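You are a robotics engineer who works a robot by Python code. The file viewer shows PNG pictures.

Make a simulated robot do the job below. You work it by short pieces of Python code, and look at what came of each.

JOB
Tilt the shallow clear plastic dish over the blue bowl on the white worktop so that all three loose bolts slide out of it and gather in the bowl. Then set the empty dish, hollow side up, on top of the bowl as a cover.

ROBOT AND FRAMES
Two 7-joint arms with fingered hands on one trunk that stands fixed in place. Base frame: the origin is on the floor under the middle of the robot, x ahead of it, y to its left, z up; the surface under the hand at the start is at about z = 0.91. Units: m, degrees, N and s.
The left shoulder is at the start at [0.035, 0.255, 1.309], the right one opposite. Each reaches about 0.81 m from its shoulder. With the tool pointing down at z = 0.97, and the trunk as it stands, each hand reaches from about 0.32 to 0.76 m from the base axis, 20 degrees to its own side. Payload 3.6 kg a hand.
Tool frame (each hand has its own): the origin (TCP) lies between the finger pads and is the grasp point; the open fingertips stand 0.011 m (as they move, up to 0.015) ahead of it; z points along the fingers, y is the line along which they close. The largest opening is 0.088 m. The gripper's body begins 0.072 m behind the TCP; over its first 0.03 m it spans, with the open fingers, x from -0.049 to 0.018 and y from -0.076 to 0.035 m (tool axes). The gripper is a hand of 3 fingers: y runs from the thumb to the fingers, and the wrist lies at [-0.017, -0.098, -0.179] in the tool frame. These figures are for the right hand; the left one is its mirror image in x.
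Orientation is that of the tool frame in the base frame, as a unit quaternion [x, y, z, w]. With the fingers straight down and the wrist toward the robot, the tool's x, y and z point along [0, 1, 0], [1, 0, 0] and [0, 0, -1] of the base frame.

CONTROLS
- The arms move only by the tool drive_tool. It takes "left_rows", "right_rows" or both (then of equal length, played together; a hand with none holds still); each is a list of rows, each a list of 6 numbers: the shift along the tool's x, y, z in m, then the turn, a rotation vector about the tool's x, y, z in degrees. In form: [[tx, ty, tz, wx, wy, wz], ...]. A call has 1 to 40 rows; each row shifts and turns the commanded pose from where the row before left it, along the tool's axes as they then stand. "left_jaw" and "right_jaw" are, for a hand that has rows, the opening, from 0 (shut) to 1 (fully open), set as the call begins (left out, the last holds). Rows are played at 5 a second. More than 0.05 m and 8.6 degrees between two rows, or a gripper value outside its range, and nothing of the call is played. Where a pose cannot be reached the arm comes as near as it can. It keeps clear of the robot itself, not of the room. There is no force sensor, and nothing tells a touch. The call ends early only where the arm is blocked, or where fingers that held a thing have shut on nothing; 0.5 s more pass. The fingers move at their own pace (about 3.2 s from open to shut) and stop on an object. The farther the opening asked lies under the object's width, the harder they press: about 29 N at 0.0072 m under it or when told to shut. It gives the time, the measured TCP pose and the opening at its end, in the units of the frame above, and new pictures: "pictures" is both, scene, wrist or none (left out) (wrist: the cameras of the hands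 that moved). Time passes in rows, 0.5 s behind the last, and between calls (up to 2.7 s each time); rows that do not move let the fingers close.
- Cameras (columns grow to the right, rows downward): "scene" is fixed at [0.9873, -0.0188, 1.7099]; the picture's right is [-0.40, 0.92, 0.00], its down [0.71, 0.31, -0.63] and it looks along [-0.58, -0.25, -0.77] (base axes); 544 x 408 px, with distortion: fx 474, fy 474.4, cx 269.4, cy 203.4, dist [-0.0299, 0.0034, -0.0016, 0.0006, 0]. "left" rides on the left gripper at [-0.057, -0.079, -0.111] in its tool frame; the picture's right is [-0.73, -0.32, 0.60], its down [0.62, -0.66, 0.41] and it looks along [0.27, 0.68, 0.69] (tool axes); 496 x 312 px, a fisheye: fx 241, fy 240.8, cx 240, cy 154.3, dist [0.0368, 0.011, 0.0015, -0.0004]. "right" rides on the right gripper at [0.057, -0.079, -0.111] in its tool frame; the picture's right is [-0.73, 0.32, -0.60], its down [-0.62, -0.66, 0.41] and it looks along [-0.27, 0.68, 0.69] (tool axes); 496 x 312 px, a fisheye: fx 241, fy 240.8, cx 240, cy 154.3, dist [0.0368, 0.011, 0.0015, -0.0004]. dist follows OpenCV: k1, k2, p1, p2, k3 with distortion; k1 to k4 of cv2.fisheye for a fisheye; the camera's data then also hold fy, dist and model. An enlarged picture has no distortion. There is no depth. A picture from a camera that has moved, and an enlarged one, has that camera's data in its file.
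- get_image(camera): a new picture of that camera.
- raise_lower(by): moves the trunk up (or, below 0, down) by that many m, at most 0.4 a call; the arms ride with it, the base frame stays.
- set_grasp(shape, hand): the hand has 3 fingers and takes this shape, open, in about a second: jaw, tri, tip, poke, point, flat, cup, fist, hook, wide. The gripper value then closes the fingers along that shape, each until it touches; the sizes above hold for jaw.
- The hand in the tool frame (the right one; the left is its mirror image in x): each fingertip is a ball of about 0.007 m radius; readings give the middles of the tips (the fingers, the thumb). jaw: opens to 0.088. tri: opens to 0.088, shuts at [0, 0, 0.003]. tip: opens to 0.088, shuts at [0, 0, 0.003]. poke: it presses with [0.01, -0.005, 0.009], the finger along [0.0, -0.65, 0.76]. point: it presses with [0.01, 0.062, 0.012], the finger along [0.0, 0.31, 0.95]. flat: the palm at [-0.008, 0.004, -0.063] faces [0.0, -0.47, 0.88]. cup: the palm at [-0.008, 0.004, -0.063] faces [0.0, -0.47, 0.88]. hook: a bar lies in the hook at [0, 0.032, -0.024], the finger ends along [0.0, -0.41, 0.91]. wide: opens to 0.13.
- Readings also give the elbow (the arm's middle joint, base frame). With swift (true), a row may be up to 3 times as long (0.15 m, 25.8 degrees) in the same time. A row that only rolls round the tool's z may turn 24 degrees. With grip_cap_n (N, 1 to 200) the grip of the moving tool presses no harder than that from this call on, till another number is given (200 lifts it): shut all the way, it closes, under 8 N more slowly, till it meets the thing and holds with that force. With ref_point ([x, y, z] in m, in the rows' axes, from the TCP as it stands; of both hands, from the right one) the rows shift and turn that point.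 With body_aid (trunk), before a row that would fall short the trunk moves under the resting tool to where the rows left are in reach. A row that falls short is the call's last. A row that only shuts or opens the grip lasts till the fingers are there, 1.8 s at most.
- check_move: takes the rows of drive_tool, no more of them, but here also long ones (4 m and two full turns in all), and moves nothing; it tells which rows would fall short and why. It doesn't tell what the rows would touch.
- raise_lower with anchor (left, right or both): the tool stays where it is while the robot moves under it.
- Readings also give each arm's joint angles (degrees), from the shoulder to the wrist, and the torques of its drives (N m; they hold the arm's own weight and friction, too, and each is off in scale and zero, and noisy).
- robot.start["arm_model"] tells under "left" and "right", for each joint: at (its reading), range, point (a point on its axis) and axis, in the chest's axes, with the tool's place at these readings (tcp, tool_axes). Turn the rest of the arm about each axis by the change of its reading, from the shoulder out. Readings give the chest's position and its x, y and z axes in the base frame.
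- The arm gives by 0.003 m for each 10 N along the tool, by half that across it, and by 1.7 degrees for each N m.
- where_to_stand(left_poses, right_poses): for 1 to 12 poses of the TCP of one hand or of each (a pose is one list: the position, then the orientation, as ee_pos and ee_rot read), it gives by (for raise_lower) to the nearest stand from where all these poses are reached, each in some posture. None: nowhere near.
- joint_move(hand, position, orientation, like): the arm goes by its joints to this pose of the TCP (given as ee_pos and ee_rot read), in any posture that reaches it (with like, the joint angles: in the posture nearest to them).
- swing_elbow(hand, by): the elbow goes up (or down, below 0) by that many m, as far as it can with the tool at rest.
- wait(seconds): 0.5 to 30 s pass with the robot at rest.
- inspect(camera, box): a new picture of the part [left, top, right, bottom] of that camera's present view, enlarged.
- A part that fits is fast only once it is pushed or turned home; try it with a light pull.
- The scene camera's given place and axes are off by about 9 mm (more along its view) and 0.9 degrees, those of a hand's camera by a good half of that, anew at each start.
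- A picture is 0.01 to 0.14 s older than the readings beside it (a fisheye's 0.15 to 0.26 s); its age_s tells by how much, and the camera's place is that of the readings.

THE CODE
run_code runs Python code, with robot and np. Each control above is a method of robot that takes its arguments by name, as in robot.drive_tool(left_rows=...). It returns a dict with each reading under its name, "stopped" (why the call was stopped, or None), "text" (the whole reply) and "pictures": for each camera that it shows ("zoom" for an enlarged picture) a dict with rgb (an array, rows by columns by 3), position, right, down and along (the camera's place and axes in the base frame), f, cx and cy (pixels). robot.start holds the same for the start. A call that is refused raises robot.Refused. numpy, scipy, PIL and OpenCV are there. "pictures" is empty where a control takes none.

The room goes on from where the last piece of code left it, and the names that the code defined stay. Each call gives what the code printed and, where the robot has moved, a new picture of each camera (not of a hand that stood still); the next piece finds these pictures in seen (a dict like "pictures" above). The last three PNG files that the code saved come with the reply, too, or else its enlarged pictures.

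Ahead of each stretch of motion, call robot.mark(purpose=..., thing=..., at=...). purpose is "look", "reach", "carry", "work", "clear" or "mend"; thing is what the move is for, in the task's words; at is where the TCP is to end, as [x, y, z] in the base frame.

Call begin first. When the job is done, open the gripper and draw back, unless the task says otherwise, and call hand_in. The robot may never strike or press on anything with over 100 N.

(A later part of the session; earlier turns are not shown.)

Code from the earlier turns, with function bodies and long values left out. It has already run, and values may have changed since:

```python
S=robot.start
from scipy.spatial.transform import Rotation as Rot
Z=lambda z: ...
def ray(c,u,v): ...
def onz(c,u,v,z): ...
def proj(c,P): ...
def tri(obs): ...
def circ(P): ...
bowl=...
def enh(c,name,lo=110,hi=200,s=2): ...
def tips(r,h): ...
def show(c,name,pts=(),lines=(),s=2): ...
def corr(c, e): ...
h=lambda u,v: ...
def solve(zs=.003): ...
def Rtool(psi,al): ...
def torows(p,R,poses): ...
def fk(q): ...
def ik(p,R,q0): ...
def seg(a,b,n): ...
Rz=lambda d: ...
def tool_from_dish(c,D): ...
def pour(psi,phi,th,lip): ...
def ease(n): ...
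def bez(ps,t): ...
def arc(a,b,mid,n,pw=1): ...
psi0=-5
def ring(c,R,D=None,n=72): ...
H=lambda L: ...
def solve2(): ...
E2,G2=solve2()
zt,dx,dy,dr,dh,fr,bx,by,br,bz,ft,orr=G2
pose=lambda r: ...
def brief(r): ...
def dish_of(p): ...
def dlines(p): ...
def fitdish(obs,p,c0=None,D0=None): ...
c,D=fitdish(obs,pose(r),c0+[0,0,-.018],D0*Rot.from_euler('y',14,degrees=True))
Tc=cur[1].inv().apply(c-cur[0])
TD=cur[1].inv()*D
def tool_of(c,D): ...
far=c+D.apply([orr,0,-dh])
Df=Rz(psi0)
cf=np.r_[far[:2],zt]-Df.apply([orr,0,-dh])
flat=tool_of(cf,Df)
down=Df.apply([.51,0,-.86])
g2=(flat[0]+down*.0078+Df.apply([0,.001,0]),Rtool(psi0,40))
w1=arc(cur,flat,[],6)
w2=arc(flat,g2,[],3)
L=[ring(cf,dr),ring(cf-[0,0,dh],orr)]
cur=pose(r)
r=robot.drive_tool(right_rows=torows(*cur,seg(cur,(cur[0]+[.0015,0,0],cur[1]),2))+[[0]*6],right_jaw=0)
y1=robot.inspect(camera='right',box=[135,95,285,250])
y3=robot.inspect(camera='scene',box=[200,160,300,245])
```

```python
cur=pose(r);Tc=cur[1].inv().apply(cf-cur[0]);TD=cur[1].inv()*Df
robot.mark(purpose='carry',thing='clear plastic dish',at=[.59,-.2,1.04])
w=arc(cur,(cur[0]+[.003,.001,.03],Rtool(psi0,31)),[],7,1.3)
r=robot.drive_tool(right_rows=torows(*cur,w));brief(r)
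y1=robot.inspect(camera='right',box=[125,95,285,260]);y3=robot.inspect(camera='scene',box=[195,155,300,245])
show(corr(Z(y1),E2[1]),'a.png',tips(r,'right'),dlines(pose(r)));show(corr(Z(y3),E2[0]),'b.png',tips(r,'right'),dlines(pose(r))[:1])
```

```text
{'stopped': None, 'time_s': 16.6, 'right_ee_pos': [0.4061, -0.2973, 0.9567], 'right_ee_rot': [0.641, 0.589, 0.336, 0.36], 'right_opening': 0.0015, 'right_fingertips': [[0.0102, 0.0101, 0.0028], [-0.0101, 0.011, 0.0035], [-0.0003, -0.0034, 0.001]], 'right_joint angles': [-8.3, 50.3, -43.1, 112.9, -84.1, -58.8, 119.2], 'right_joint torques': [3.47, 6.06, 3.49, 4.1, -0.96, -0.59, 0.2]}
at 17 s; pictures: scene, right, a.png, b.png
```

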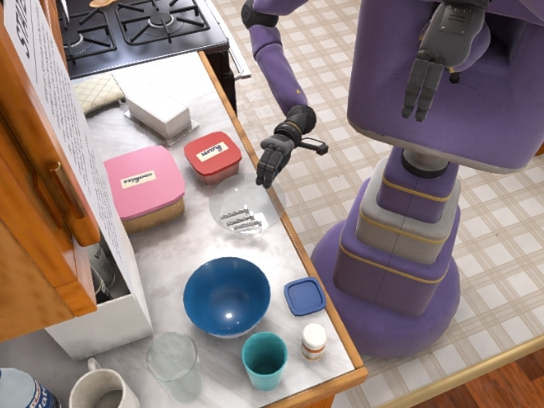

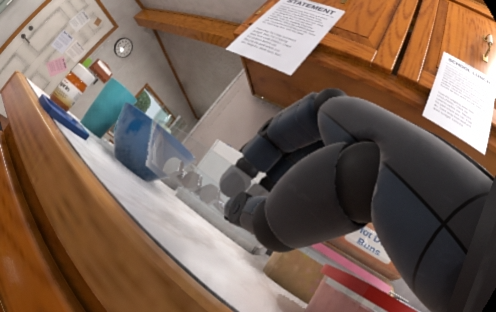

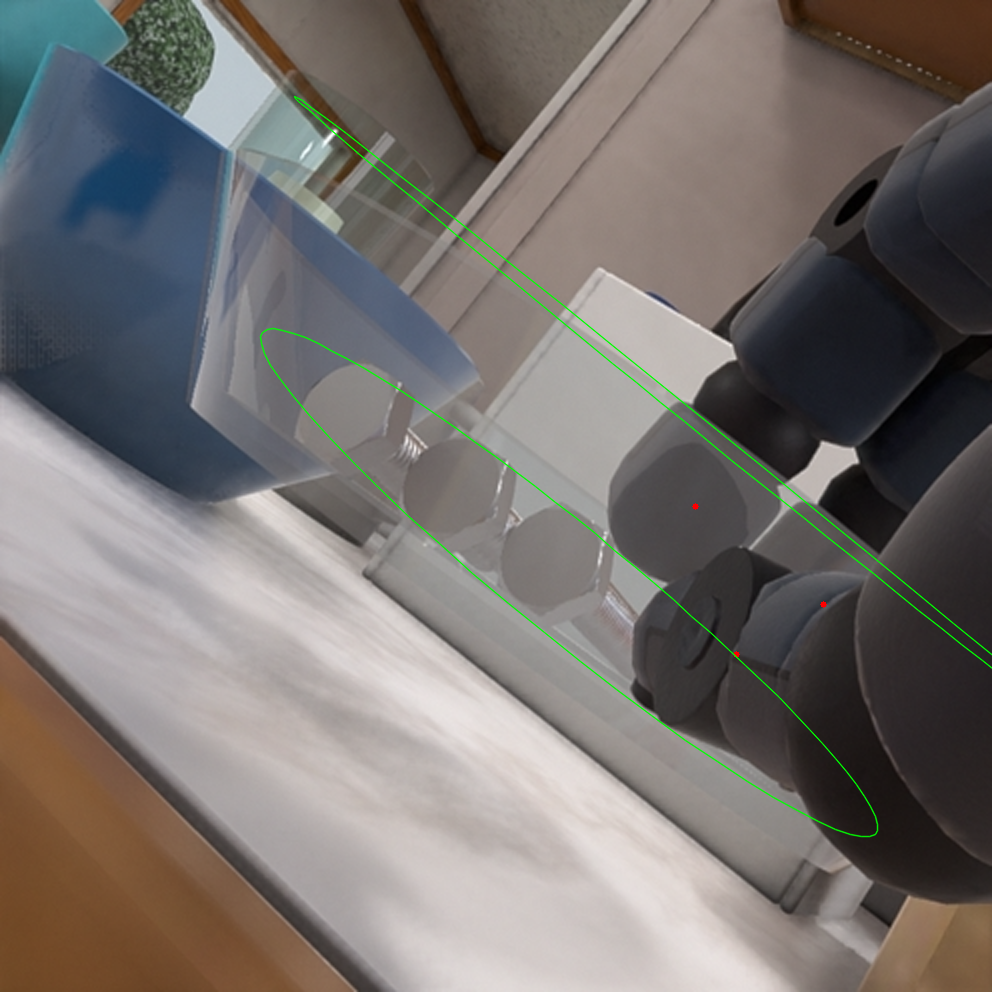

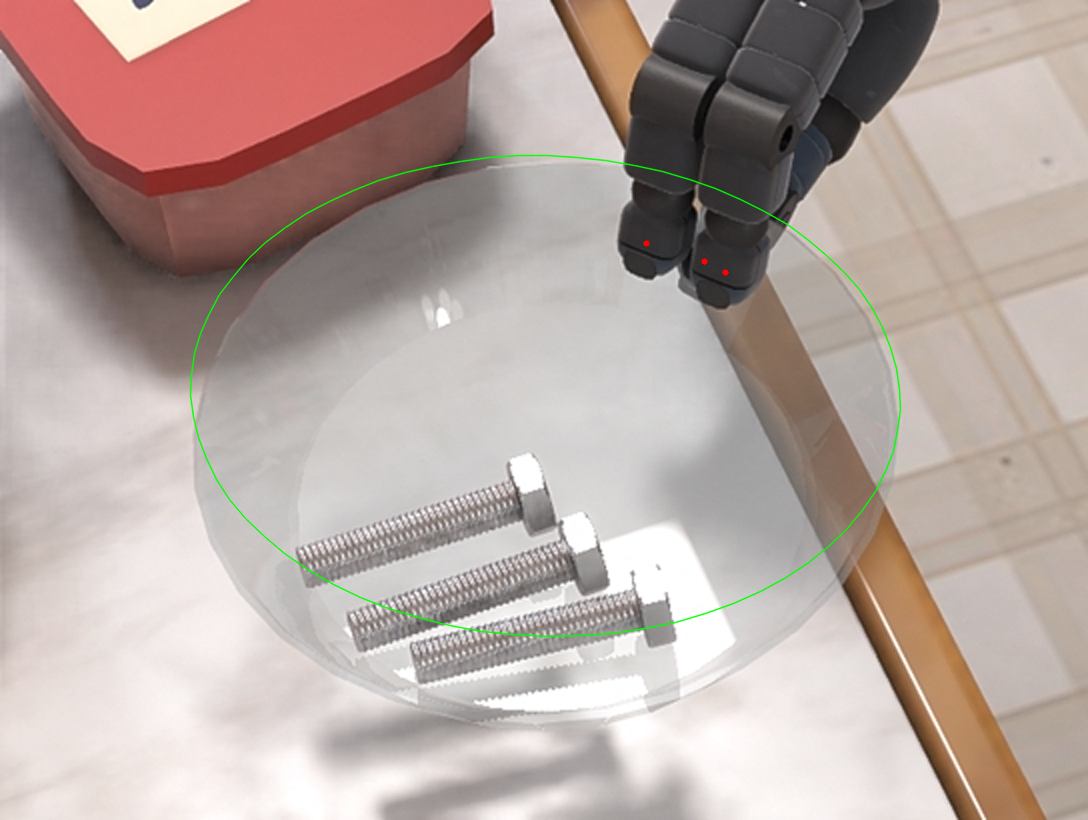

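```python
obs=[('rim',0,Z(y3),H([(193,470),(205,380),(250,295),(330,228),(440,178),(560,162),(830,255),(885,345),(898,430),(870,545),(800,630),(700,697),(570,730),(440,715),(310,655),(220,555)])),
('floor',0,Z(y3),H([(297,510),(340,390),(450,322),(560,303),(803,480)])),
('rim',1,Z(y1),H([(228,148),(440,240),(570,315),(660,385),(830,520)])),
('bot',1,Z(y1),H([(189,402),(270,487),(560,727),(700,822),(830,873)]))]
cur=pose(r);c0,D0=dish_of(cur);c,D=fitdish(obs,cur,c0+[0,0,-.012],D0*Rot.from_euler('y',10,degrees=True))
Tc=cur[1].inv().apply(c-cur[0]);TD=cur[1].inv()*D
show(corr(Z(y1),E2[1]),'a.png',tips(r,'right'),dlines(cur))
from scipy.spatial import cKDTree
bowlpts=np.vstack([ring([bx,by,bz-d],R_,None,120) for d,R_ in ((0,.0746),(0,.072),(.005,.0705),(.01,.069),(.02,.066),(.03,.062),(.04,.057))]);BT=cKDTree(bowlpts)
dpts=np.vstack([ring([0,0,-dh*t],dr+(orr-dr)*t) for t in np.linspace(0,1,6)]+[ring([0,0,-dh],R_) for R_ in (.05,.04,.03,.02)])
def clear(p):
    c,D=dish_of(p);P=c+D.apply(dpts)
    def cyl(x,y,R_,z):return np.hypot(np.maximum(np.hypot(P[:,0]-x,P[:,1]-y)-R_,0),np.maximum(P[:,2]-z,0)).min()
    box=np.hypot(np.maximum((P[:,:2]-[.773,-.353])@[-.707,.707],0),np.maximum(P[:,2]-1.065,0)).min()
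    return np.array([BT.query(P)[0].min(),cyl(.7605,-.137,.035,1.017),cyl(.832,-.25,.04,1.06),cyl(.69,-.08,.02,.987),box])
for psi,phi in ((0,-45),(0,-60),(10,-50),(10,-70),(0,-80),(0,-20),(5,0)):
    dd=Rz(psi+phi).apply([1,0,0]);lip=np.array([bx,by,bz])
    w=[tool_of(*pour(psi,phi,th,lip+dd*s+[0,0,z])) for th,s,z in ((0,0,.05),(30,0,.034),(60,-.005,.012),(85,-.012,0.003),(100,-.018,.003))]
    w0=arc(cur,w[0],[[.42,-.29,1.04]],8)
    print(psi,phi,robot.check_move(right_rows=torows(*cur,w0+w[1:]))['text'].split('\n')[0])
    q=np.array(r['right_joint angles']);a=cur
    for b in w:
        for p in seg(a,b,5):q,e=ik(*p,q)
        a=b;pts=fk(q)[2];print('  ',b[0].round(3),q.round(),round(e,1),'wr',pts[5].round(2),clear(b).round(3))
```

```text
rms 1.34 centre [ 0.4754 -0.3037  0.9682] normal [0.0231 0.002  0.9997] tilt 1.3 level AL 29.7 roll 0.6
lowest 0.9372 centre in tool [-0.0007  0.0457  0.0538]
tips radial,z [[0.0629, -0.0056], [0.0616, -0.0053], [0.0702, -0.0165]]
0 -45 every row is in reach
   [ 0.558 -0.188  1.023] [ 20.  31. -46. 101. -66. -45.  97.] 0.0 wr [ 0.35 -0.2   1.03] [0.02  0.036 0.096 0.049 0.141]
   [ 0.566 -0.195  1.073] [ 30.  37. -43. 113. -14. -56.  83.] 0.0 wr [ 0.38 -0.23  1.14] [0.028 0.038 0.095 0.066 0.141]
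   [ 0.592 -0.222  1.102] [ 42.  41. -36. 105.  29. -60.  78.] 0.0 wr [ 0.44 -0.29  1.22] [0.027 0.033 0.095 0.078 0.146]
   [ 0.623 -0.253  1.115] [ 51.  38. -31.  83.  59. -66.  67.] 0.0 wr [ 0.51 -0.36  1.25] [0.029 0.031 0.09  0.088 0.153]
   [ 0.642 -0.272  1.117] [ 58.  33. -28.  64.  71. -73.  60.] 0.0 wr [ 0.55 -0.4   1.25] [0.029 0.031 0.077 0.095 0.144]
0 -60 every row is in reach
   [ 0.574 -0.176  1.023] [ 22.  28. -46.  97. -66. -44.  97.] 0.0 wr [ 0.37 -0.19  1.03] [0.02  0.02  0.085 0.034 0.139]
   [ 0.578 -0.183  1.066] [ 26.  32. -41. 108. -27. -50.  91.] 0.0 wr [ 0.38 -0.21  1.11] [0.028 0.028 0.083 0.063 0.138]
   [ 0.594 -0.211  1.09 ] [ 32.  37. -34. 107.   9. -51.  95.] 0.0 wr [ 0.41 -0.27  1.17] [0.027 0.029 0.08  0.08  0.141]
   [ 0.613 -0.244  1.101] [ 37.  41. -30.  97.  40. -48.  93.] 0.0 wr [ 0.45 -0.33  1.19] [0.029 0.033 0.07  0.091 0.138]
   [ 0.625 -0.264  1.103] [ 39.  41. -27.  89.  59. -47.  88.] 0.0 wr [ 0.47 -0.37  1.19] [0.029 0.035 0.058 0.097 0.124]
10 -50 every row is in reach
   [ 0.554 -0.205  1.023] [ 20.  39. -46. 101. -70. -34. 109.] 0.0 wr [ 0.36 -0.26  1.03] [0.02  0.041 0.099 0.055 0.141]
   [ 0.562 -0.211  1.07 ] [ 36.  50. -52. 112. -12. -41.  95.] 0.0 wr [ 0.38 -0.27  1.13] [0.028 0.041 0.098 0.07  0.141]
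   [ 0.589 -0.234  1.098] [ 54.  55. -58. 102.  40. -38.  84.] 0.0 wr [ 0.44 -0.33  1.2 ] [0.027 0.035 0.099 0.079 0.146]
   [ 0.621 -0.261  1.111] [ 62.  49. -56.  80.  83. -46.  60.] 0.0 wr [ 0.51 -0.38  1.23] [0.029 0.032 0.096 0.089 0.15 ]
   [ 0.641 -0.278  1.113] [ 66.  42. -52.  60.  98. -59.  50.] 0.0 wr [ 0.55 -0.42  1.23] [0.029 0.032 0.084 0.094 0.137]
10 -70 every row is in reach
   [ 0.575 -0.188  1.023] [ 23.  35. -47.  97. -69. -33. 108.] 0.0 wr [ 0.38 -0.24  1.03] [0.02  0.02  0.085 0.034 0.139]
   [ 0.579 -0.194  1.06 ] [ 28.  40. -46. 105. -32. -36. 107.] 0.0 wr [ 0.39 -0.25  1.09] [0.028 0.028 0.083 0.063 0.138]
   [ 0.592 -0.218  1.08 ] [ 34.  46. -45. 104.  -2. -33. 115.] 0.0 wr [ 0.41 -0.3   1.13] [0.027 0.029 0.08  0.08  0.141]
   [ 0.609 -0.247  1.09 ] [ 42.  52. -50.  96.  28. -24. 119.] 0.0 wr [ 0.44 -0.34  1.14] [0.029 0.033 0.07  0.091 0.138]
   [ 0.62  -0.265  1.092] [ 52.  55. -62.  90.  53. -15. 115.] 0.0 wr [ 0.46 -0.37  1.15] [0.029 0.035 0.058 0.097 0.124]
0 -80 every row is in reach
   [ 0.599 -0.166  1.023] [ 26.  24. -47.  91. -67. -43.  98.] 0.0 wr [ 0.4  -0.18  1.03] [0.02  0.    0.065 0.022 0.127]
   [ 0.6   -0.172  1.054] [ 24.  24. -39.  98. -49. -42. 107.] 0.0 wr [ 0.4  -0.19  1.07] [0.028 0.013 0.063 0.069 0.126]
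   [ 0.604 -0.195  1.07 ] [ 22.  24. -30. 100. -32. -39. 119.] 0.0 wr [ 0.4  -0.22  1.09] [0.027 0.022 0.056 0.093 0.122]
   [ 0.609 -0.223  1.078] [ 20.  25. -24. 100. -15. -36. 129.] 0.0 wr [ 0.41 -0.26  1.1 ] [0.029 0.033 0.045 0.1   0.112]
   [ 0.613 -0.241  1.081] [ 20.  26. -21.  99.  -5. -33. 135.] 0.0 wr [ 0.41 -0.28  1.1 ] [0.029 0.04  0.038 0.102 0.1  ]
0 -20 right hand would fall short: row 12 (row 12: the arm is stretched; short by 0.016 m and 8.0 degrees; no clear posture reaches the last pose from here; it does with the tool turned by [8.0, -21.0, -20.0] degrees about the base axes; with body_aid the robot looks for a place from which the rows are in reach)
   [ 0.54  -0.216  1.023] [ 16.  36. -44. 105. -66. -45. 100.] 0.0 wr [ 0.34 -0.23  1.03] [0.02  0.062 0.107 0.078 0.134]
   [ 0.552 -0.221  1.081] [ 36.  45. -46. 117.  -1. -62.  71.] 0.0 wr [ 0.37 -0.25  1.18] [0.028 0.059 0.107 0.086 0.133]
   [ 0.592 -0.235  1.116] [ 56.  39. -42.  96.  43. -76.  54.] 0.0 wr [ 0.48 -0.28  1.28] [0.027 0.052 0.111 0.085 0.133]
   [ 0.639 -0.252  1.131] [ 75.  24. -41.  50.  59. -88.  34.] 0.0 wr [ 0.6  -0.33  1.32] [0.029 0.046 0.116 0.086 0.125]
   [ 0.669 -0.263  1.132] [ 89.  13. -42.  11.  62. -83.  21.] 21.3 wr [ 0.63 -0.35  1.32] [0.029 0.042 0.11  0.087 0.112]
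5 0 right hand would fall short: row 12 (row 12: the arm is stretched; short by 0.03 m and 14.0 degrees; no clear posture reaches the last pose from here; with body_aid the robot looks for a place from which the rows are in reach)
   [ 0.536 -0.256  1.023] [ 15.  45. -43. 105. -70. -38. 111.] 0.0 wr [ 0.33 -0.29  1.03] [0.02  0.082 0.109 0.105 0.114]
   [ 0.549 -0.255  1.082] [ 45.  56. -56. 117.   7. -54.  66.] 0.0 wr [ 0.38 -0.29  1.19] [0.028 0.079 0.109 0.104 0.111]
   [ 0.593 -0.251  1.119] [ 70.  42. -58.  91.  50. -76.  38.] 0.0 wr [ 0.5  -0.28  1.3 ] [0.027 0.078 0.114 0.097 0.105]
   [ 0.644 -0.246  1.134] [ 89.  12. -61.  27.  61. -87.   7.] 0.1 wr [ 0.63 -0.26  1.34] [0.029 0.074 0.121 0.092 0.094]
   [ 0.677 -0.243  1.136] [ 93.   5. -64.  11.  62. -81.   2.] 39.2 wr [ 0.64 -0.26  1.34] [0.029 0.069 0.122 0.091 0.085]
at 17 s; pictures: scene, a.png
```

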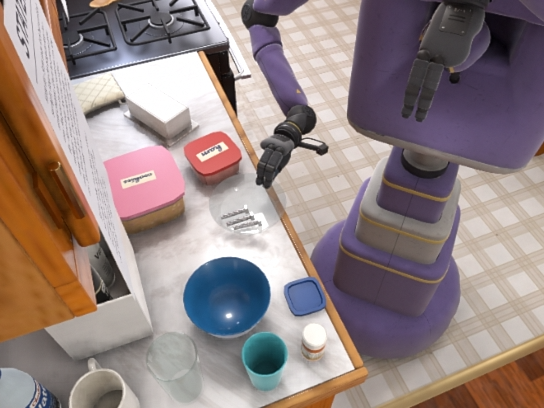

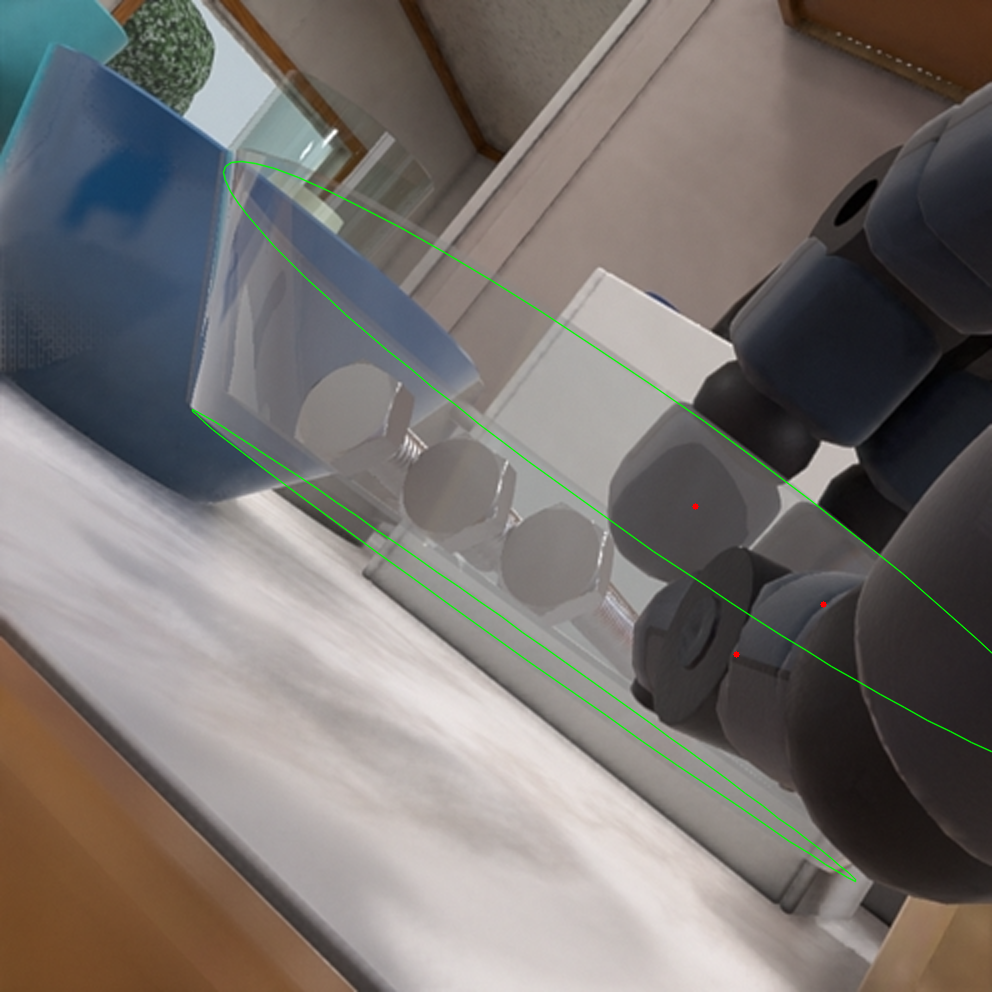

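```python
cn=corr(robot.get_image(camera='right')['pictures']['right'],E2[1]);cr=corr(S['pictures']['right'],E2[1])
print('paper',tri([(cr,310,54),(cn,290,74)]),tri([(cr,310,54),(cn,227,49)]))
psi,phi=0,-53
dd=Rz(psi+phi).apply([1,0,0]);B=np.array([bx,by,bz])
from scipy.interpolate import PchipInterpolator
# knots: time(row), tilt, lip position
c,D=dish_of(cur);lip0=c+D.apply(Rz(phi).apply([dr,0,0]))
kn=[0,6,11,16,21,27]
lips=[lip0,lip0+[.012,.008,.052],B+[-.085,-.05,.06],B+[-.022,-.003,.048],B-dd*.01+[0,0,.034],B-dd*.012+[0,0,.018]]
ths=[0,0,3,14,30,48];ps=[psi0,psi0+1,psi-2,psi,psi,psi]
fl,fth,fps=[PchipInterpolator([-1]+kn+[28],[v[0]]+list(v)+[v[-1]]) for v in (lips,ths,ps)]
D_off=(Rz(psi0).inv()*D).as_rotvec()
w=[]
for k in range(1,28):
    cc,DD=pour(float(fps(k)),phi,float(fth(k)),fl(k));DD=DD*Rot.from_rotvec(D_off*max(0,1-k/12))
    w.append(tool_of(fl(k)-DD.apply(Rz(phi).apply([dr,0,0])),DD))
rows=torows(*cur,w)
for p,ro in zip(w,rows):print(p[0].round(3),round(np.linalg.norm(ro[:3]),3),round(np.linalg.norm(ro[3:]),1),clear(p).round(3))
print(robot.check_move(right_rows=rows)['text'])
```

```text
paper (array([ 0.7119, -0.3742,  1.2661]), [0.0015, 0.0015]) (array([ 0.751 , -0.3088,  1.2418]), [0.075, 0.075])
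[ 0.407 -0.297  0.959] 0.003 0.1 [0.065 0.217 0.243 0.212 0.168]
[ 0.408 -0.296  0.967] 0.008 0.1 [0.062 0.216 0.242 0.211 0.167]
[ 0.409 -0.296  0.977] 0.01 0.2 [0.06  0.214 0.24  0.209 0.167]
[ 0.411 -0.294  0.989] 0.012 0.2 [0.059 0.211 0.237 0.207 0.166]
[ 0.414 -0.293  0.999] 0.011 0.2 [0.059 0.208 0.234 0.204 0.166]
[ 0.417 -0.291  1.007] 0.009 0.2 [0.06  0.204 0.231 0.202 0.165]
[ 0.424 -0.284  1.015] 0.012 0.3 [0.057 0.195 0.223 0.194 0.165]
[ 0.437 -0.272  1.023] 0.02 0.5 [0.048 0.178 0.209 0.178 0.165]
[ 0.452 -0.256  1.03 ] 0.024 0.7 [0.037 0.158 0.193 0.159 0.166]
[ 0.469 -0.24   1.036] 0.024 0.9 [0.032 0.137 0.176 0.14  0.166]
[ 0.483 -0.227  1.04 ] 0.02 0.9 [0.032 0.12  0.162 0.124 0.165]
[ 0.497 -0.216  1.042] 0.017 1.3 [0.031 0.104 0.15  0.11  0.163]
[ 0.511 -0.206  1.044] 0.018 2.0 [0.03  0.087 0.137 0.095 0.161]
[ 0.525 -0.196  1.046] 0.017 2.5 [0.028 0.072 0.125 0.081 0.158]
[ 0.537 -0.189  1.048] 0.014 2.7 [0.027 0.059 0.116 0.069 0.156]
[ 0.544 -0.184  1.051] 0.01 2.7 [0.026 0.051 0.11  0.063 0.154]
[ 0.55  -0.182  1.054] 0.007 2.8 [0.026 0.046 0.106 0.06  0.153]
[ 0.555 -0.18   1.058] 0.007 3.2 [0.026 0.041 0.103 0.058 0.152]
[ 0.56  -0.179  1.062] 0.006 3.4 [0.026 0.038 0.1   0.058 0.151]
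[ 0.564 -0.179  1.066] 0.005 3.4 [0.026 0.035 0.098 0.058 0.15 ]
[ 0.566 -0.181  1.069] 0.004 3.2 [0.025 0.034 0.097 0.059 0.15 ]
[ 0.568 -0.183  1.073] 0.004 3.5 [0.024 0.033 0.097 0.06  0.151]
[ 0.57  -0.186  1.076] 0.005 3.9 [0.024 0.032 0.097 0.062 0.151]
[ 0.572 -0.189  1.08 ] 0.005 3.9 [0.023 0.031 0.097 0.063 0.151]
[ 0.575 -0.192  1.082] 0.005 3.4 [0.022 0.03  0.096 0.064 0.152]
[ 0.576 -0.194  1.084] 0.003 2.4 [0.021 0.03  0.096 0.065 0.152]
[ 0.577 -0.195  1.085] 0.001 0.9 [0.021 0.03  0.096 0.066 0.152]
every row is in reach
right fingertips at the last pose, as now bent (base frame): [[0.588, -0.19, 1.093], [0.585, -0.205, 1.081], [0.575, -0.193, 1.084]]
at 17 s; pictures: scene
```

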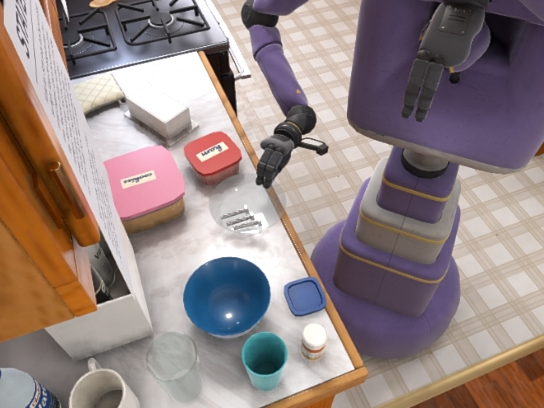

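```python
robot.mark(purpose='carry',thing='clear plastic dish',at=[float(v) for v in w[-1][0]])
r=robot.drive_tool(right_rows=rows);brief(r)
cur=pose(r);BL=[ring([bx,by,bz],br)]
y1=robot.inspect(camera='right',box=[125,85,295,260]);y3=robot.inspect(camera='scene',box=[175,225,315,345]);y5=robot.inspect(camera='left',box=[280,20,410,140])
show(corr(Z(y1),E2[1]),'a.png',tips(r,'right'),dlines(cur)+BL);show(corr(Z(y3),E2[0]),'b.png',tips(r,'right'),dlines(cur)[:1]);show(corr(Z(y5),E2[2]),'c.png',tips(r,'right'),dlines(cur)[:1])
```

```text
{'stopped': None, 'time_s': 22.3, 'right_ee_pos': [0.5764, -0.1946, 1.0853], 'right_ee_rot': [0.765, 0.525, 0.372, -0.025], 'right_opening': 0.0015, 'right_fingertips': [[0.0102, 0.0101, 0.0028], [-0.0101, 0.011, 0.0035], [-0.0003, -0.0034, 0.001]], 'right_joint angles': [30.7, 35.1, -35.7, 112.4, 1.9, -57.9, 85.3], 'right_joint torques': [11.06, 2.85, 4.87, 3.6, -0.73, 0.88, 0.21]}
at 22 s; pictures: scene, right, a.png, b.png, c.png
```

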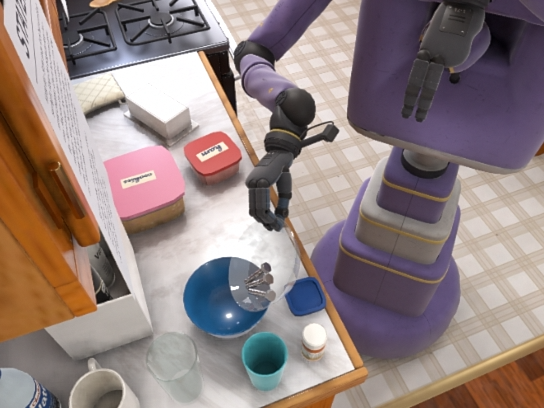

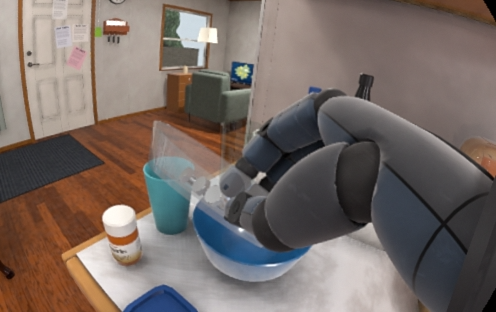

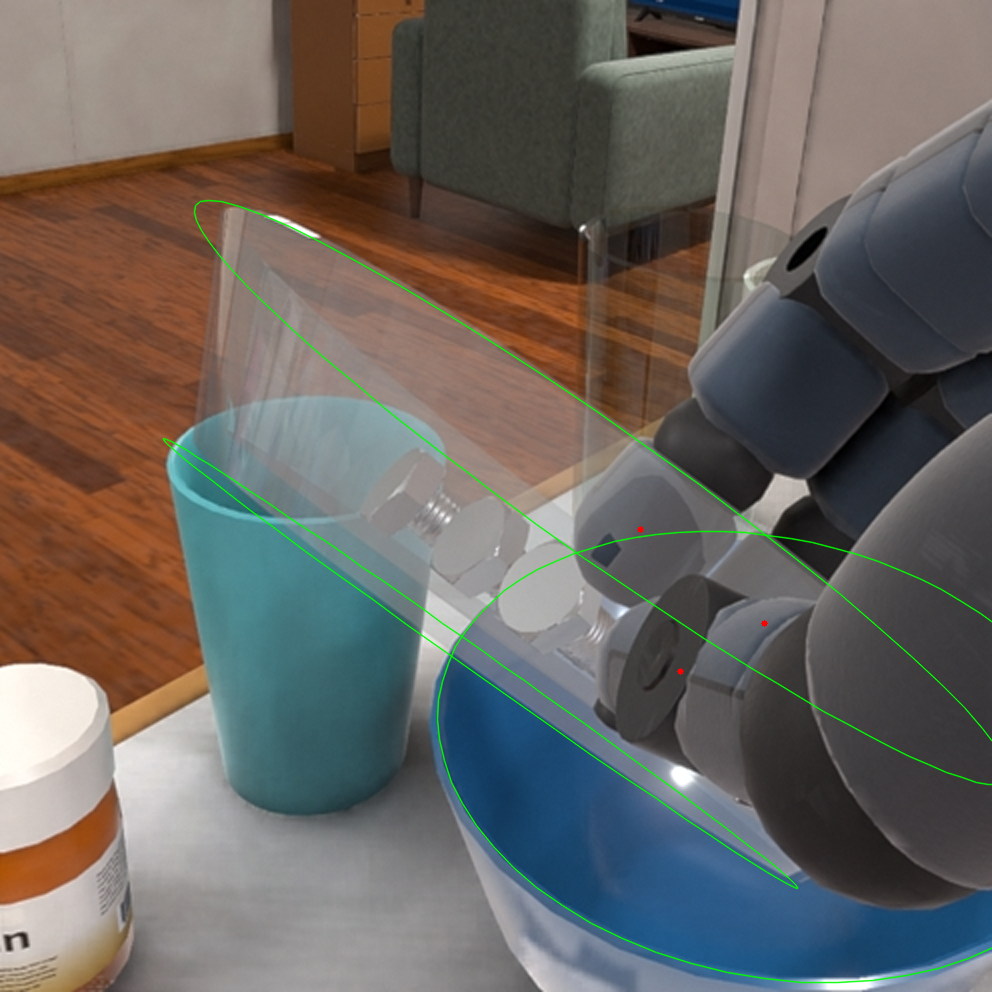

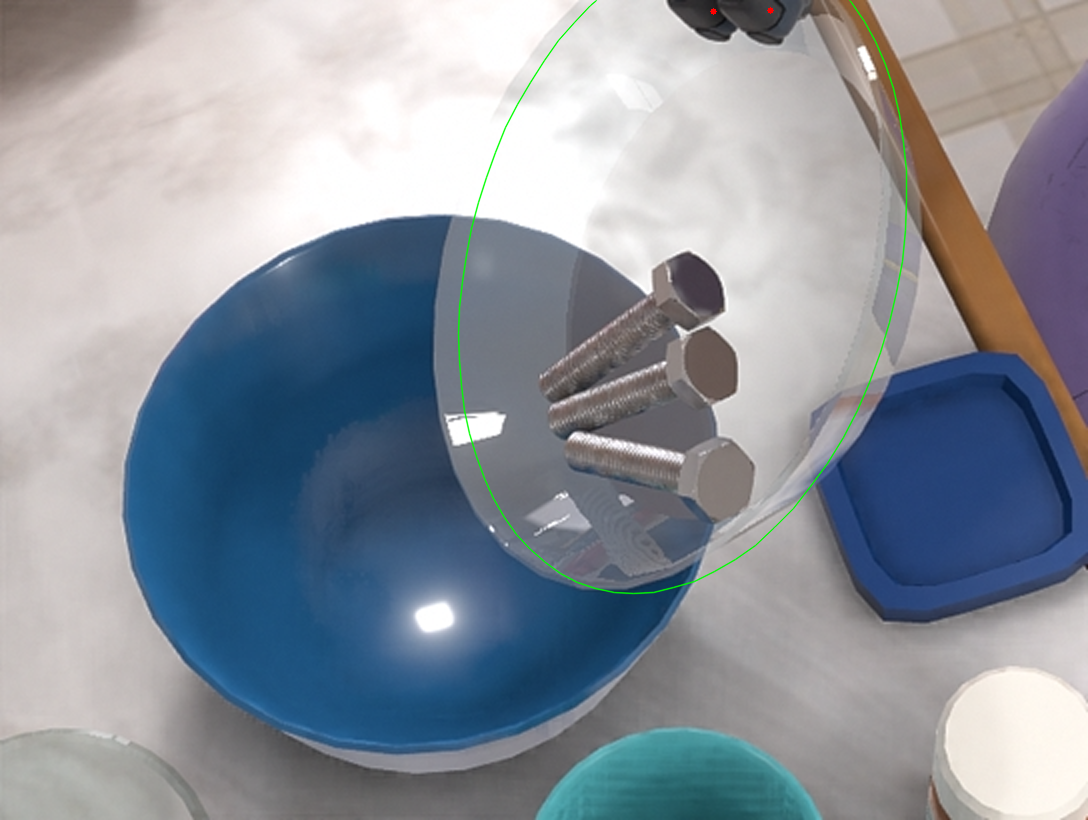

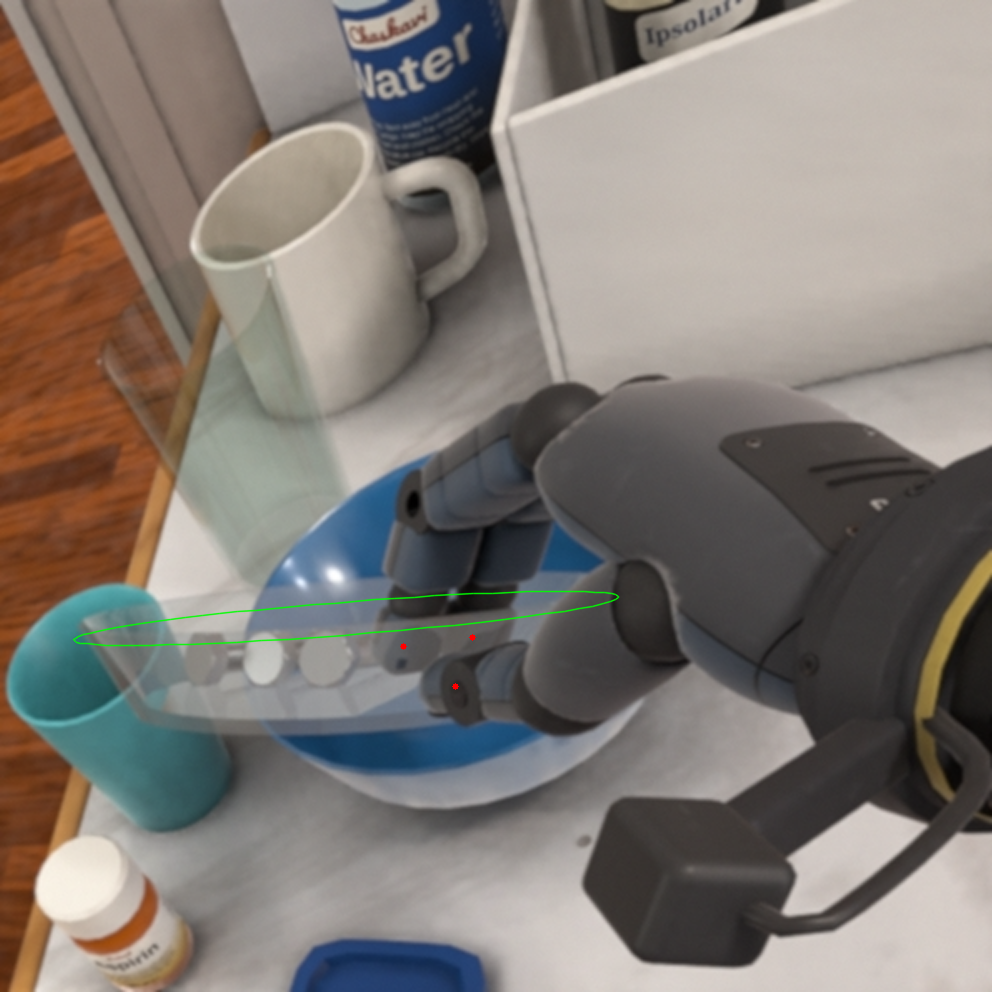

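```python
obs=[('rim',0,Z(y3),H([(570,10),(505,100),(452,216),(434,330),(440,425),(470,505),(530,570),(590,589),(690,565),(790,490),(850,385),(885,260),(888,150),(870,60)])),
('floor',0,Z(y3),H([(580,252),(567,330),(610,175),(660,108),(740,62)])),
('rim',1,Z(y1),H([(224,210),(300,226),(450,315),(590,408),(740,518),(825,585)])),
('bot',1,Z(y1),H([(193,446),(470,665),(620,765)])),
('rim',2,Z(y5),H([(82,622),(180,597),(300,582),(380,578),(560,573)])),
('bot',2,Z(y5),H([(142,720),(290,735),(400,731)]))]
c,D=fitdish(obs,cur)
Tc=cur[1].inv().apply(c-cur[0]);TD=cur[1].inv()*D
n=D.apply([0,0,1]);dd=np.r_[n[:2],0]/np.linalg.norm(n[:2]);th0=np.degrees(np.arccos(n[2]));R_=ring(c,dr,D,360);lip=R_[R_[:,2].argmin()]
print('dir',dd,'lip-B',lip-B,clear(cur))
ax=np.cross([0,0,1],dd)
def tilted(th,newlip):
    Q=Rot.from_rotvec(ax*np.radians(th-th0));return tool_of(newlip+Q.apply(c-lip),Q*D)
fl=PchipInterpolator([th0,65,80,100],[lip,B-dd*.008+[0,0,.003],B-dd*.016+[0,0,-.004],B-dd*.024+[0,0,-.004]])
w=[tilted(th,fl(th)) for th in th0+(80-th0)*ease(13)]
w2=[tilted(th,fl(th)) for th in (90,100)]
for p in w+w2:print(p[0].round(3),clear(p).round(3))
print(robot.check_move(right_rows=torows(*cur,w+w2))['text'])
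```

```text
rms 0.54 centre [ 0.6452 -0.1963  1.063 ] normal [ 0.405  -0.5913  0.6973] tilt 45.8 level AL 32.5 roll 1.2
lowest 0.9993 centre in tool [-0.0028  0.0495  0.0527]
tips radial,z [[0.0646, -0.0061], [0.0626, -0.0062], [0.0721, -0.0168]]
dir [ 0.5651 -0.825   0.    ] lip-B [-0.006   0.0033  0.0211] [0.0238 0.0326 0.0911 0.0704 0.1461]
[ 0.578 -0.196  1.086] [0.023 0.032 0.091 0.071 0.146]
[ 0.579 -0.198  1.087] [0.023 0.031 0.09  0.071 0.146]
[ 0.582 -0.201  1.088] [0.022 0.03  0.089 0.072 0.146]
[ 0.585 -0.204  1.089] [0.022 0.029 0.088 0.073 0.145]
[ 0.588 -0.208  1.09 ] [0.021 0.028 0.087 0.074 0.146]
[ 0.591 -0.212  1.092] [0.021 0.027 0.086 0.075 0.146]
[ 0.595 -0.216  1.094] [0.021 0.026 0.085 0.076 0.146]
[ 0.598 -0.221  1.095] [0.021 0.026 0.085 0.077 0.147]
[ 0.601 -0.224  1.096] [0.021 0.026 0.085 0.078 0.148]
[ 0.603 -0.228  1.097] [0.021 0.025 0.085 0.078 0.149]
[ 0.605 -0.23   1.098] [0.021 0.025 0.085 0.079 0.15 ]
[ 0.606 -0.233  1.099] [0.021 0.026 0.084 0.079 0.151]
[ 0.607 -0.234  1.1  ] [0.021 0.026 0.084 0.08  0.151]
[ 0.617 -0.248  1.104] [0.023 0.027 0.078 0.084 0.147]
[ 0.627 -0.263  1.104] [0.022 0.028 0.068 0.089 0.135]
every row is in reach
right fingertips at the last pose, as now bent (base frame): [[0.641, -0.261, 1.107], [0.63, -0.266, 1.091], [0.625, -0.26, 1.106]]
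at 22 s; pictures: scene
```

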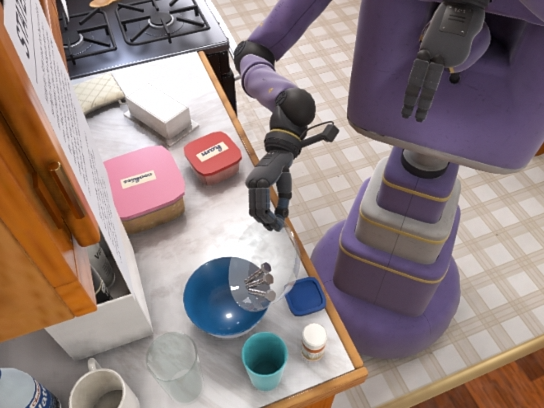

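```python
fl=PchipInterpolator([th0,65,84,100],[lip,B-dd*.013+[0,0,.004],B-dd*.024+[0,0,-.002],B-dd*.028+[0,0,-.002]])
w=[tilted(th,fl(th)) for th in th0+(84-th0)*ease(16)]
print(np.min([clear(p) for p in w],0))
robot.mark(purpose='work',thing='clear plastic dish: pour the bolts into the blue bowl',at=[float(v) for v in w[-1][0]])
r=robot.drive_tool(right_rows=torows(*cur,w));brief(r)
cur=pose(r)
def look():
    global y1,y3,y5
    y1=robot.inspect(camera='right',box=[125,65,305,250]);y3=robot.inspect(camera='scene',box=[165,215,305,345]);y5=robot.inspect(camera='left',box=[280,20,410,140])
    show(corr(Z(y1),E2[1]),'a.png',tips(r,'right'),dlines(cur)+BL);show(corr(Z(y3),E2[0]),'b.png',tips(r,'right'),dlines(cur)[:1]);show(corr(Z(y5),E2[2]),'c.png',tips(r,'right'),dlines(cur)[:1])
look()
```

```text
[0.0191 0.0248 0.0881 0.0704 0.1463]
{'stopped': None, 'time_s': 26.6, 'right_ee_pos': [0.6081, -0.2336, 1.1036], 'right_ee_rot': [0.785, 0.391, 0.354, -0.325], 'right_opening': 0.0023, 'right_fingertips': [[0.0103, 0.0084, 0.0017], [-0.0098, 0.0073, 0.0028], [-0.0003, -0.004, 0.0018]], 'right_joint angles': [38.8, 38.3, -26.8, 96.7, 47.4, -56.8, 83.4], 'right_joint torques': [11.13, 4.25, 4.63, 3.01, -0.13, 0.77, 0.13]}
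at 27 s; pictures: scene, right, a.png, b.png, c.png
```

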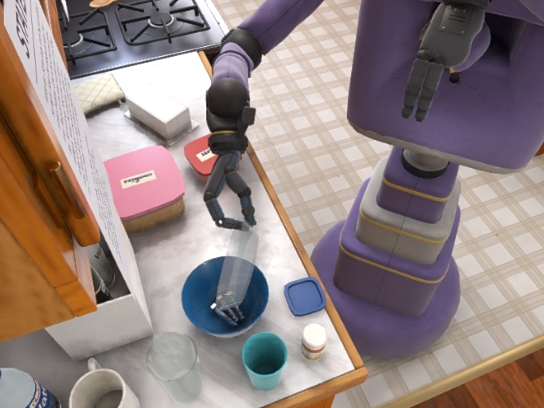

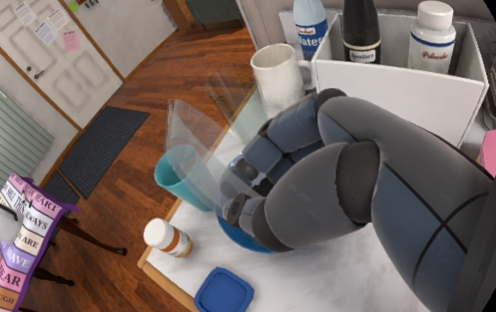

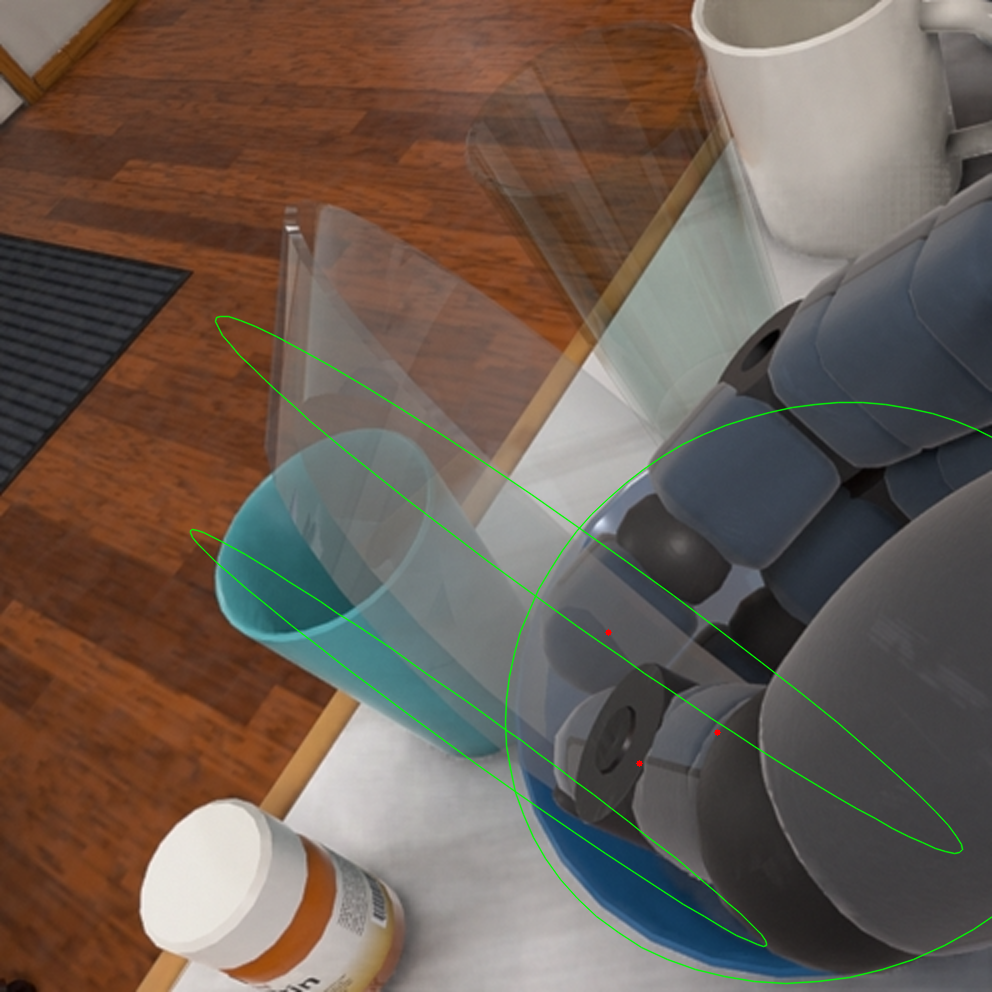

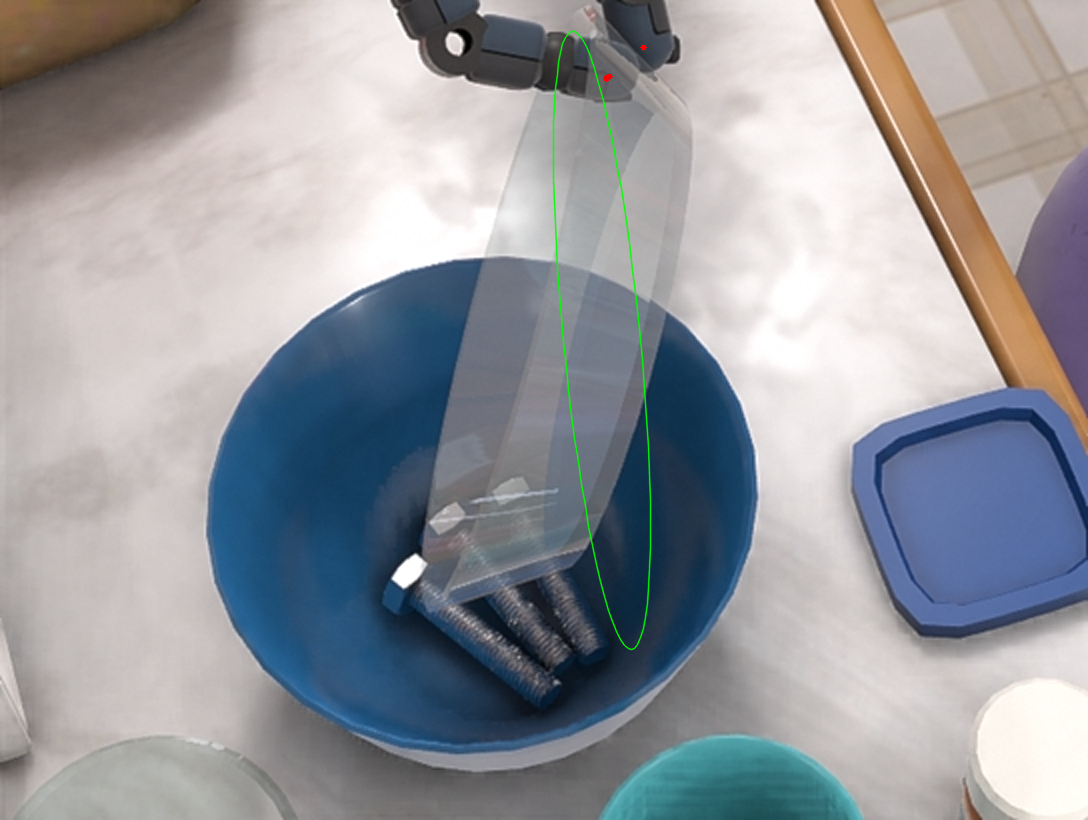

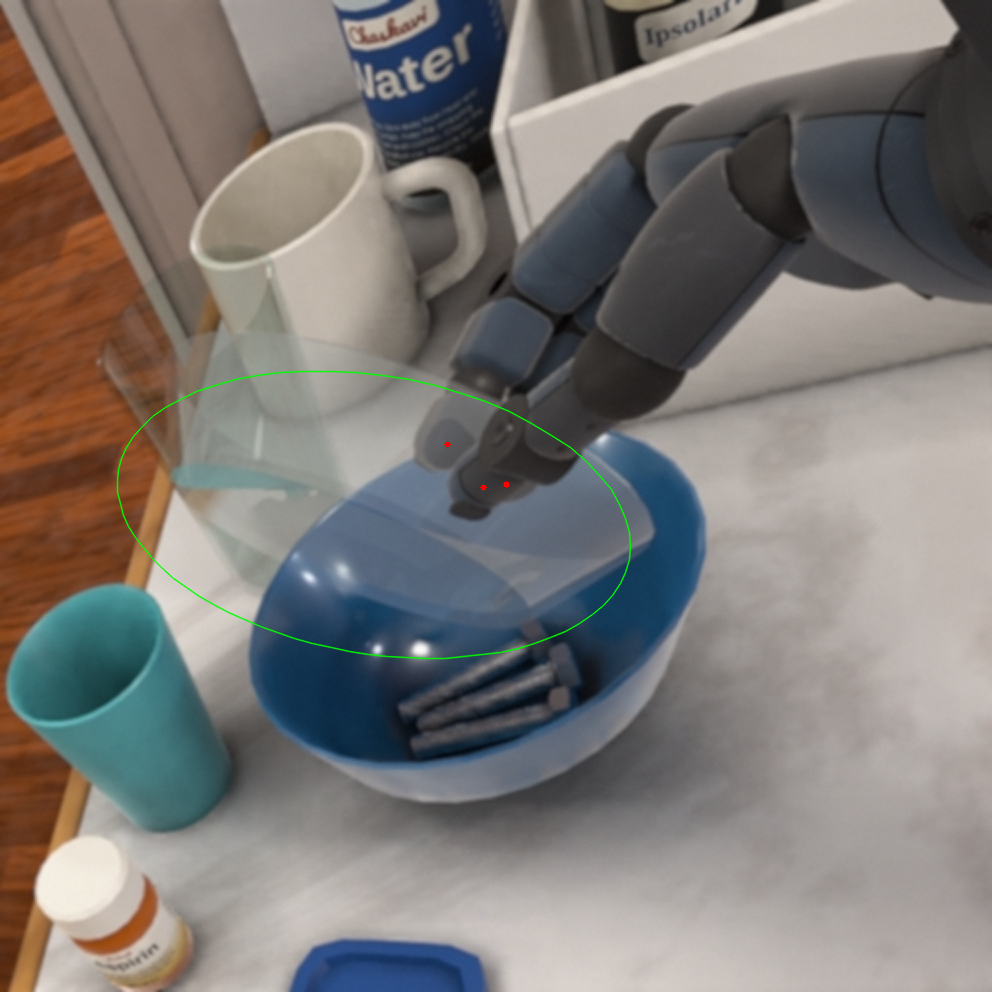

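```python
pb=H([(207,520),(222,440),(275,350),(360,288),(480,256),(600,275),(690,335),(745,425),(758,500),(735,590),(680,670),(590,732),(480,752),(380,738),(280,682),(225,600)])
pl=H([(249,660),(265,590),(310,525),(380,475),(650,448),(695,485),(706,530),(680,605),(600,695),(520,745),(420,769),(330,760),(272,722)])
print(circ(np.array([onz(corr(Z(y3),E2[0]),u,v,bz) for u,v in pb])),circ(np.array([onz(corr(Z(y5),E2[2]),u,v,bz) for u,v in pl])))
print('before',[circ(np.array([onz(corr(cc,E2[i]),u,v,bz) for u,v in pts])) for i,(cc,pts) in enumerate(bowl)])
obs=[('rim',0,Z(y3),H([(530,110),(485,255),(445,420),(422,550),(432,608),(582,8)])),
('bot',0,Z(y3),H([(692,140),(678,260),(640,410),(600,520)])),
('rim',1,Z(y1),H([(286,210),(330,205),(440,262),(560,350),(655,435),(330,300),(440,430),(560,545),(690,650)])),
('bot',1,Z(y1),H([(265,440),(300,535),(380,635),(480,735)])),
('rim',2,Z(y5),H([(215,335),(290,335),(380,355),(620,480),(655,530)])),
('bot',2,Z(y5),H([(175,480),(230,540),(350,598),(480,626)]))]
c0,D0=dish_of(cur);Q=Rot.from_rotvec(cur[1].apply([-np.radians(16),0,0]))
c,D=fitdish(obs,cur,cur[0]+Q.apply(c0-cur[0]),Q*D0)
Tc=cur[1].inv().apply(c-cur[0]);TD=cur[1].inv()*D
show(corr(Z(y1),E2[1]),'a.png',tips(r,'right'),dlines(cur));show(corr(Z(y3),E2[0]),'b.png',tips(r,'right'),dlines(cur))
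```

```text
[ 0.6823 -0.2474  0.0747  0.0006] [ 0.6835 -0.247   0.0748  0.0008]
before [array([ 0.6821, -0.2439,  0.0746,  0.0003]), array([ 0.6824, -0.2443,  0.0745,  0.0003]), array([ 0.6822, -0.2438,  0.0744,  0.0007])]
rms 0.79 centre [ 0.6691 -0.2391  1.0716] normal [ 0.2833 -0.9097  0.3036] tilt 72.3 level AL 52.6 roll 1.3
lowest 1.0055 centre in tool [-0.0009  0.0616  0.0313]
tips radial,z [[0.0613, -0.0086], [0.061, -0.0106], [0.07, -0.0164]]
at 27 s; pictures: a.png, b.png
```

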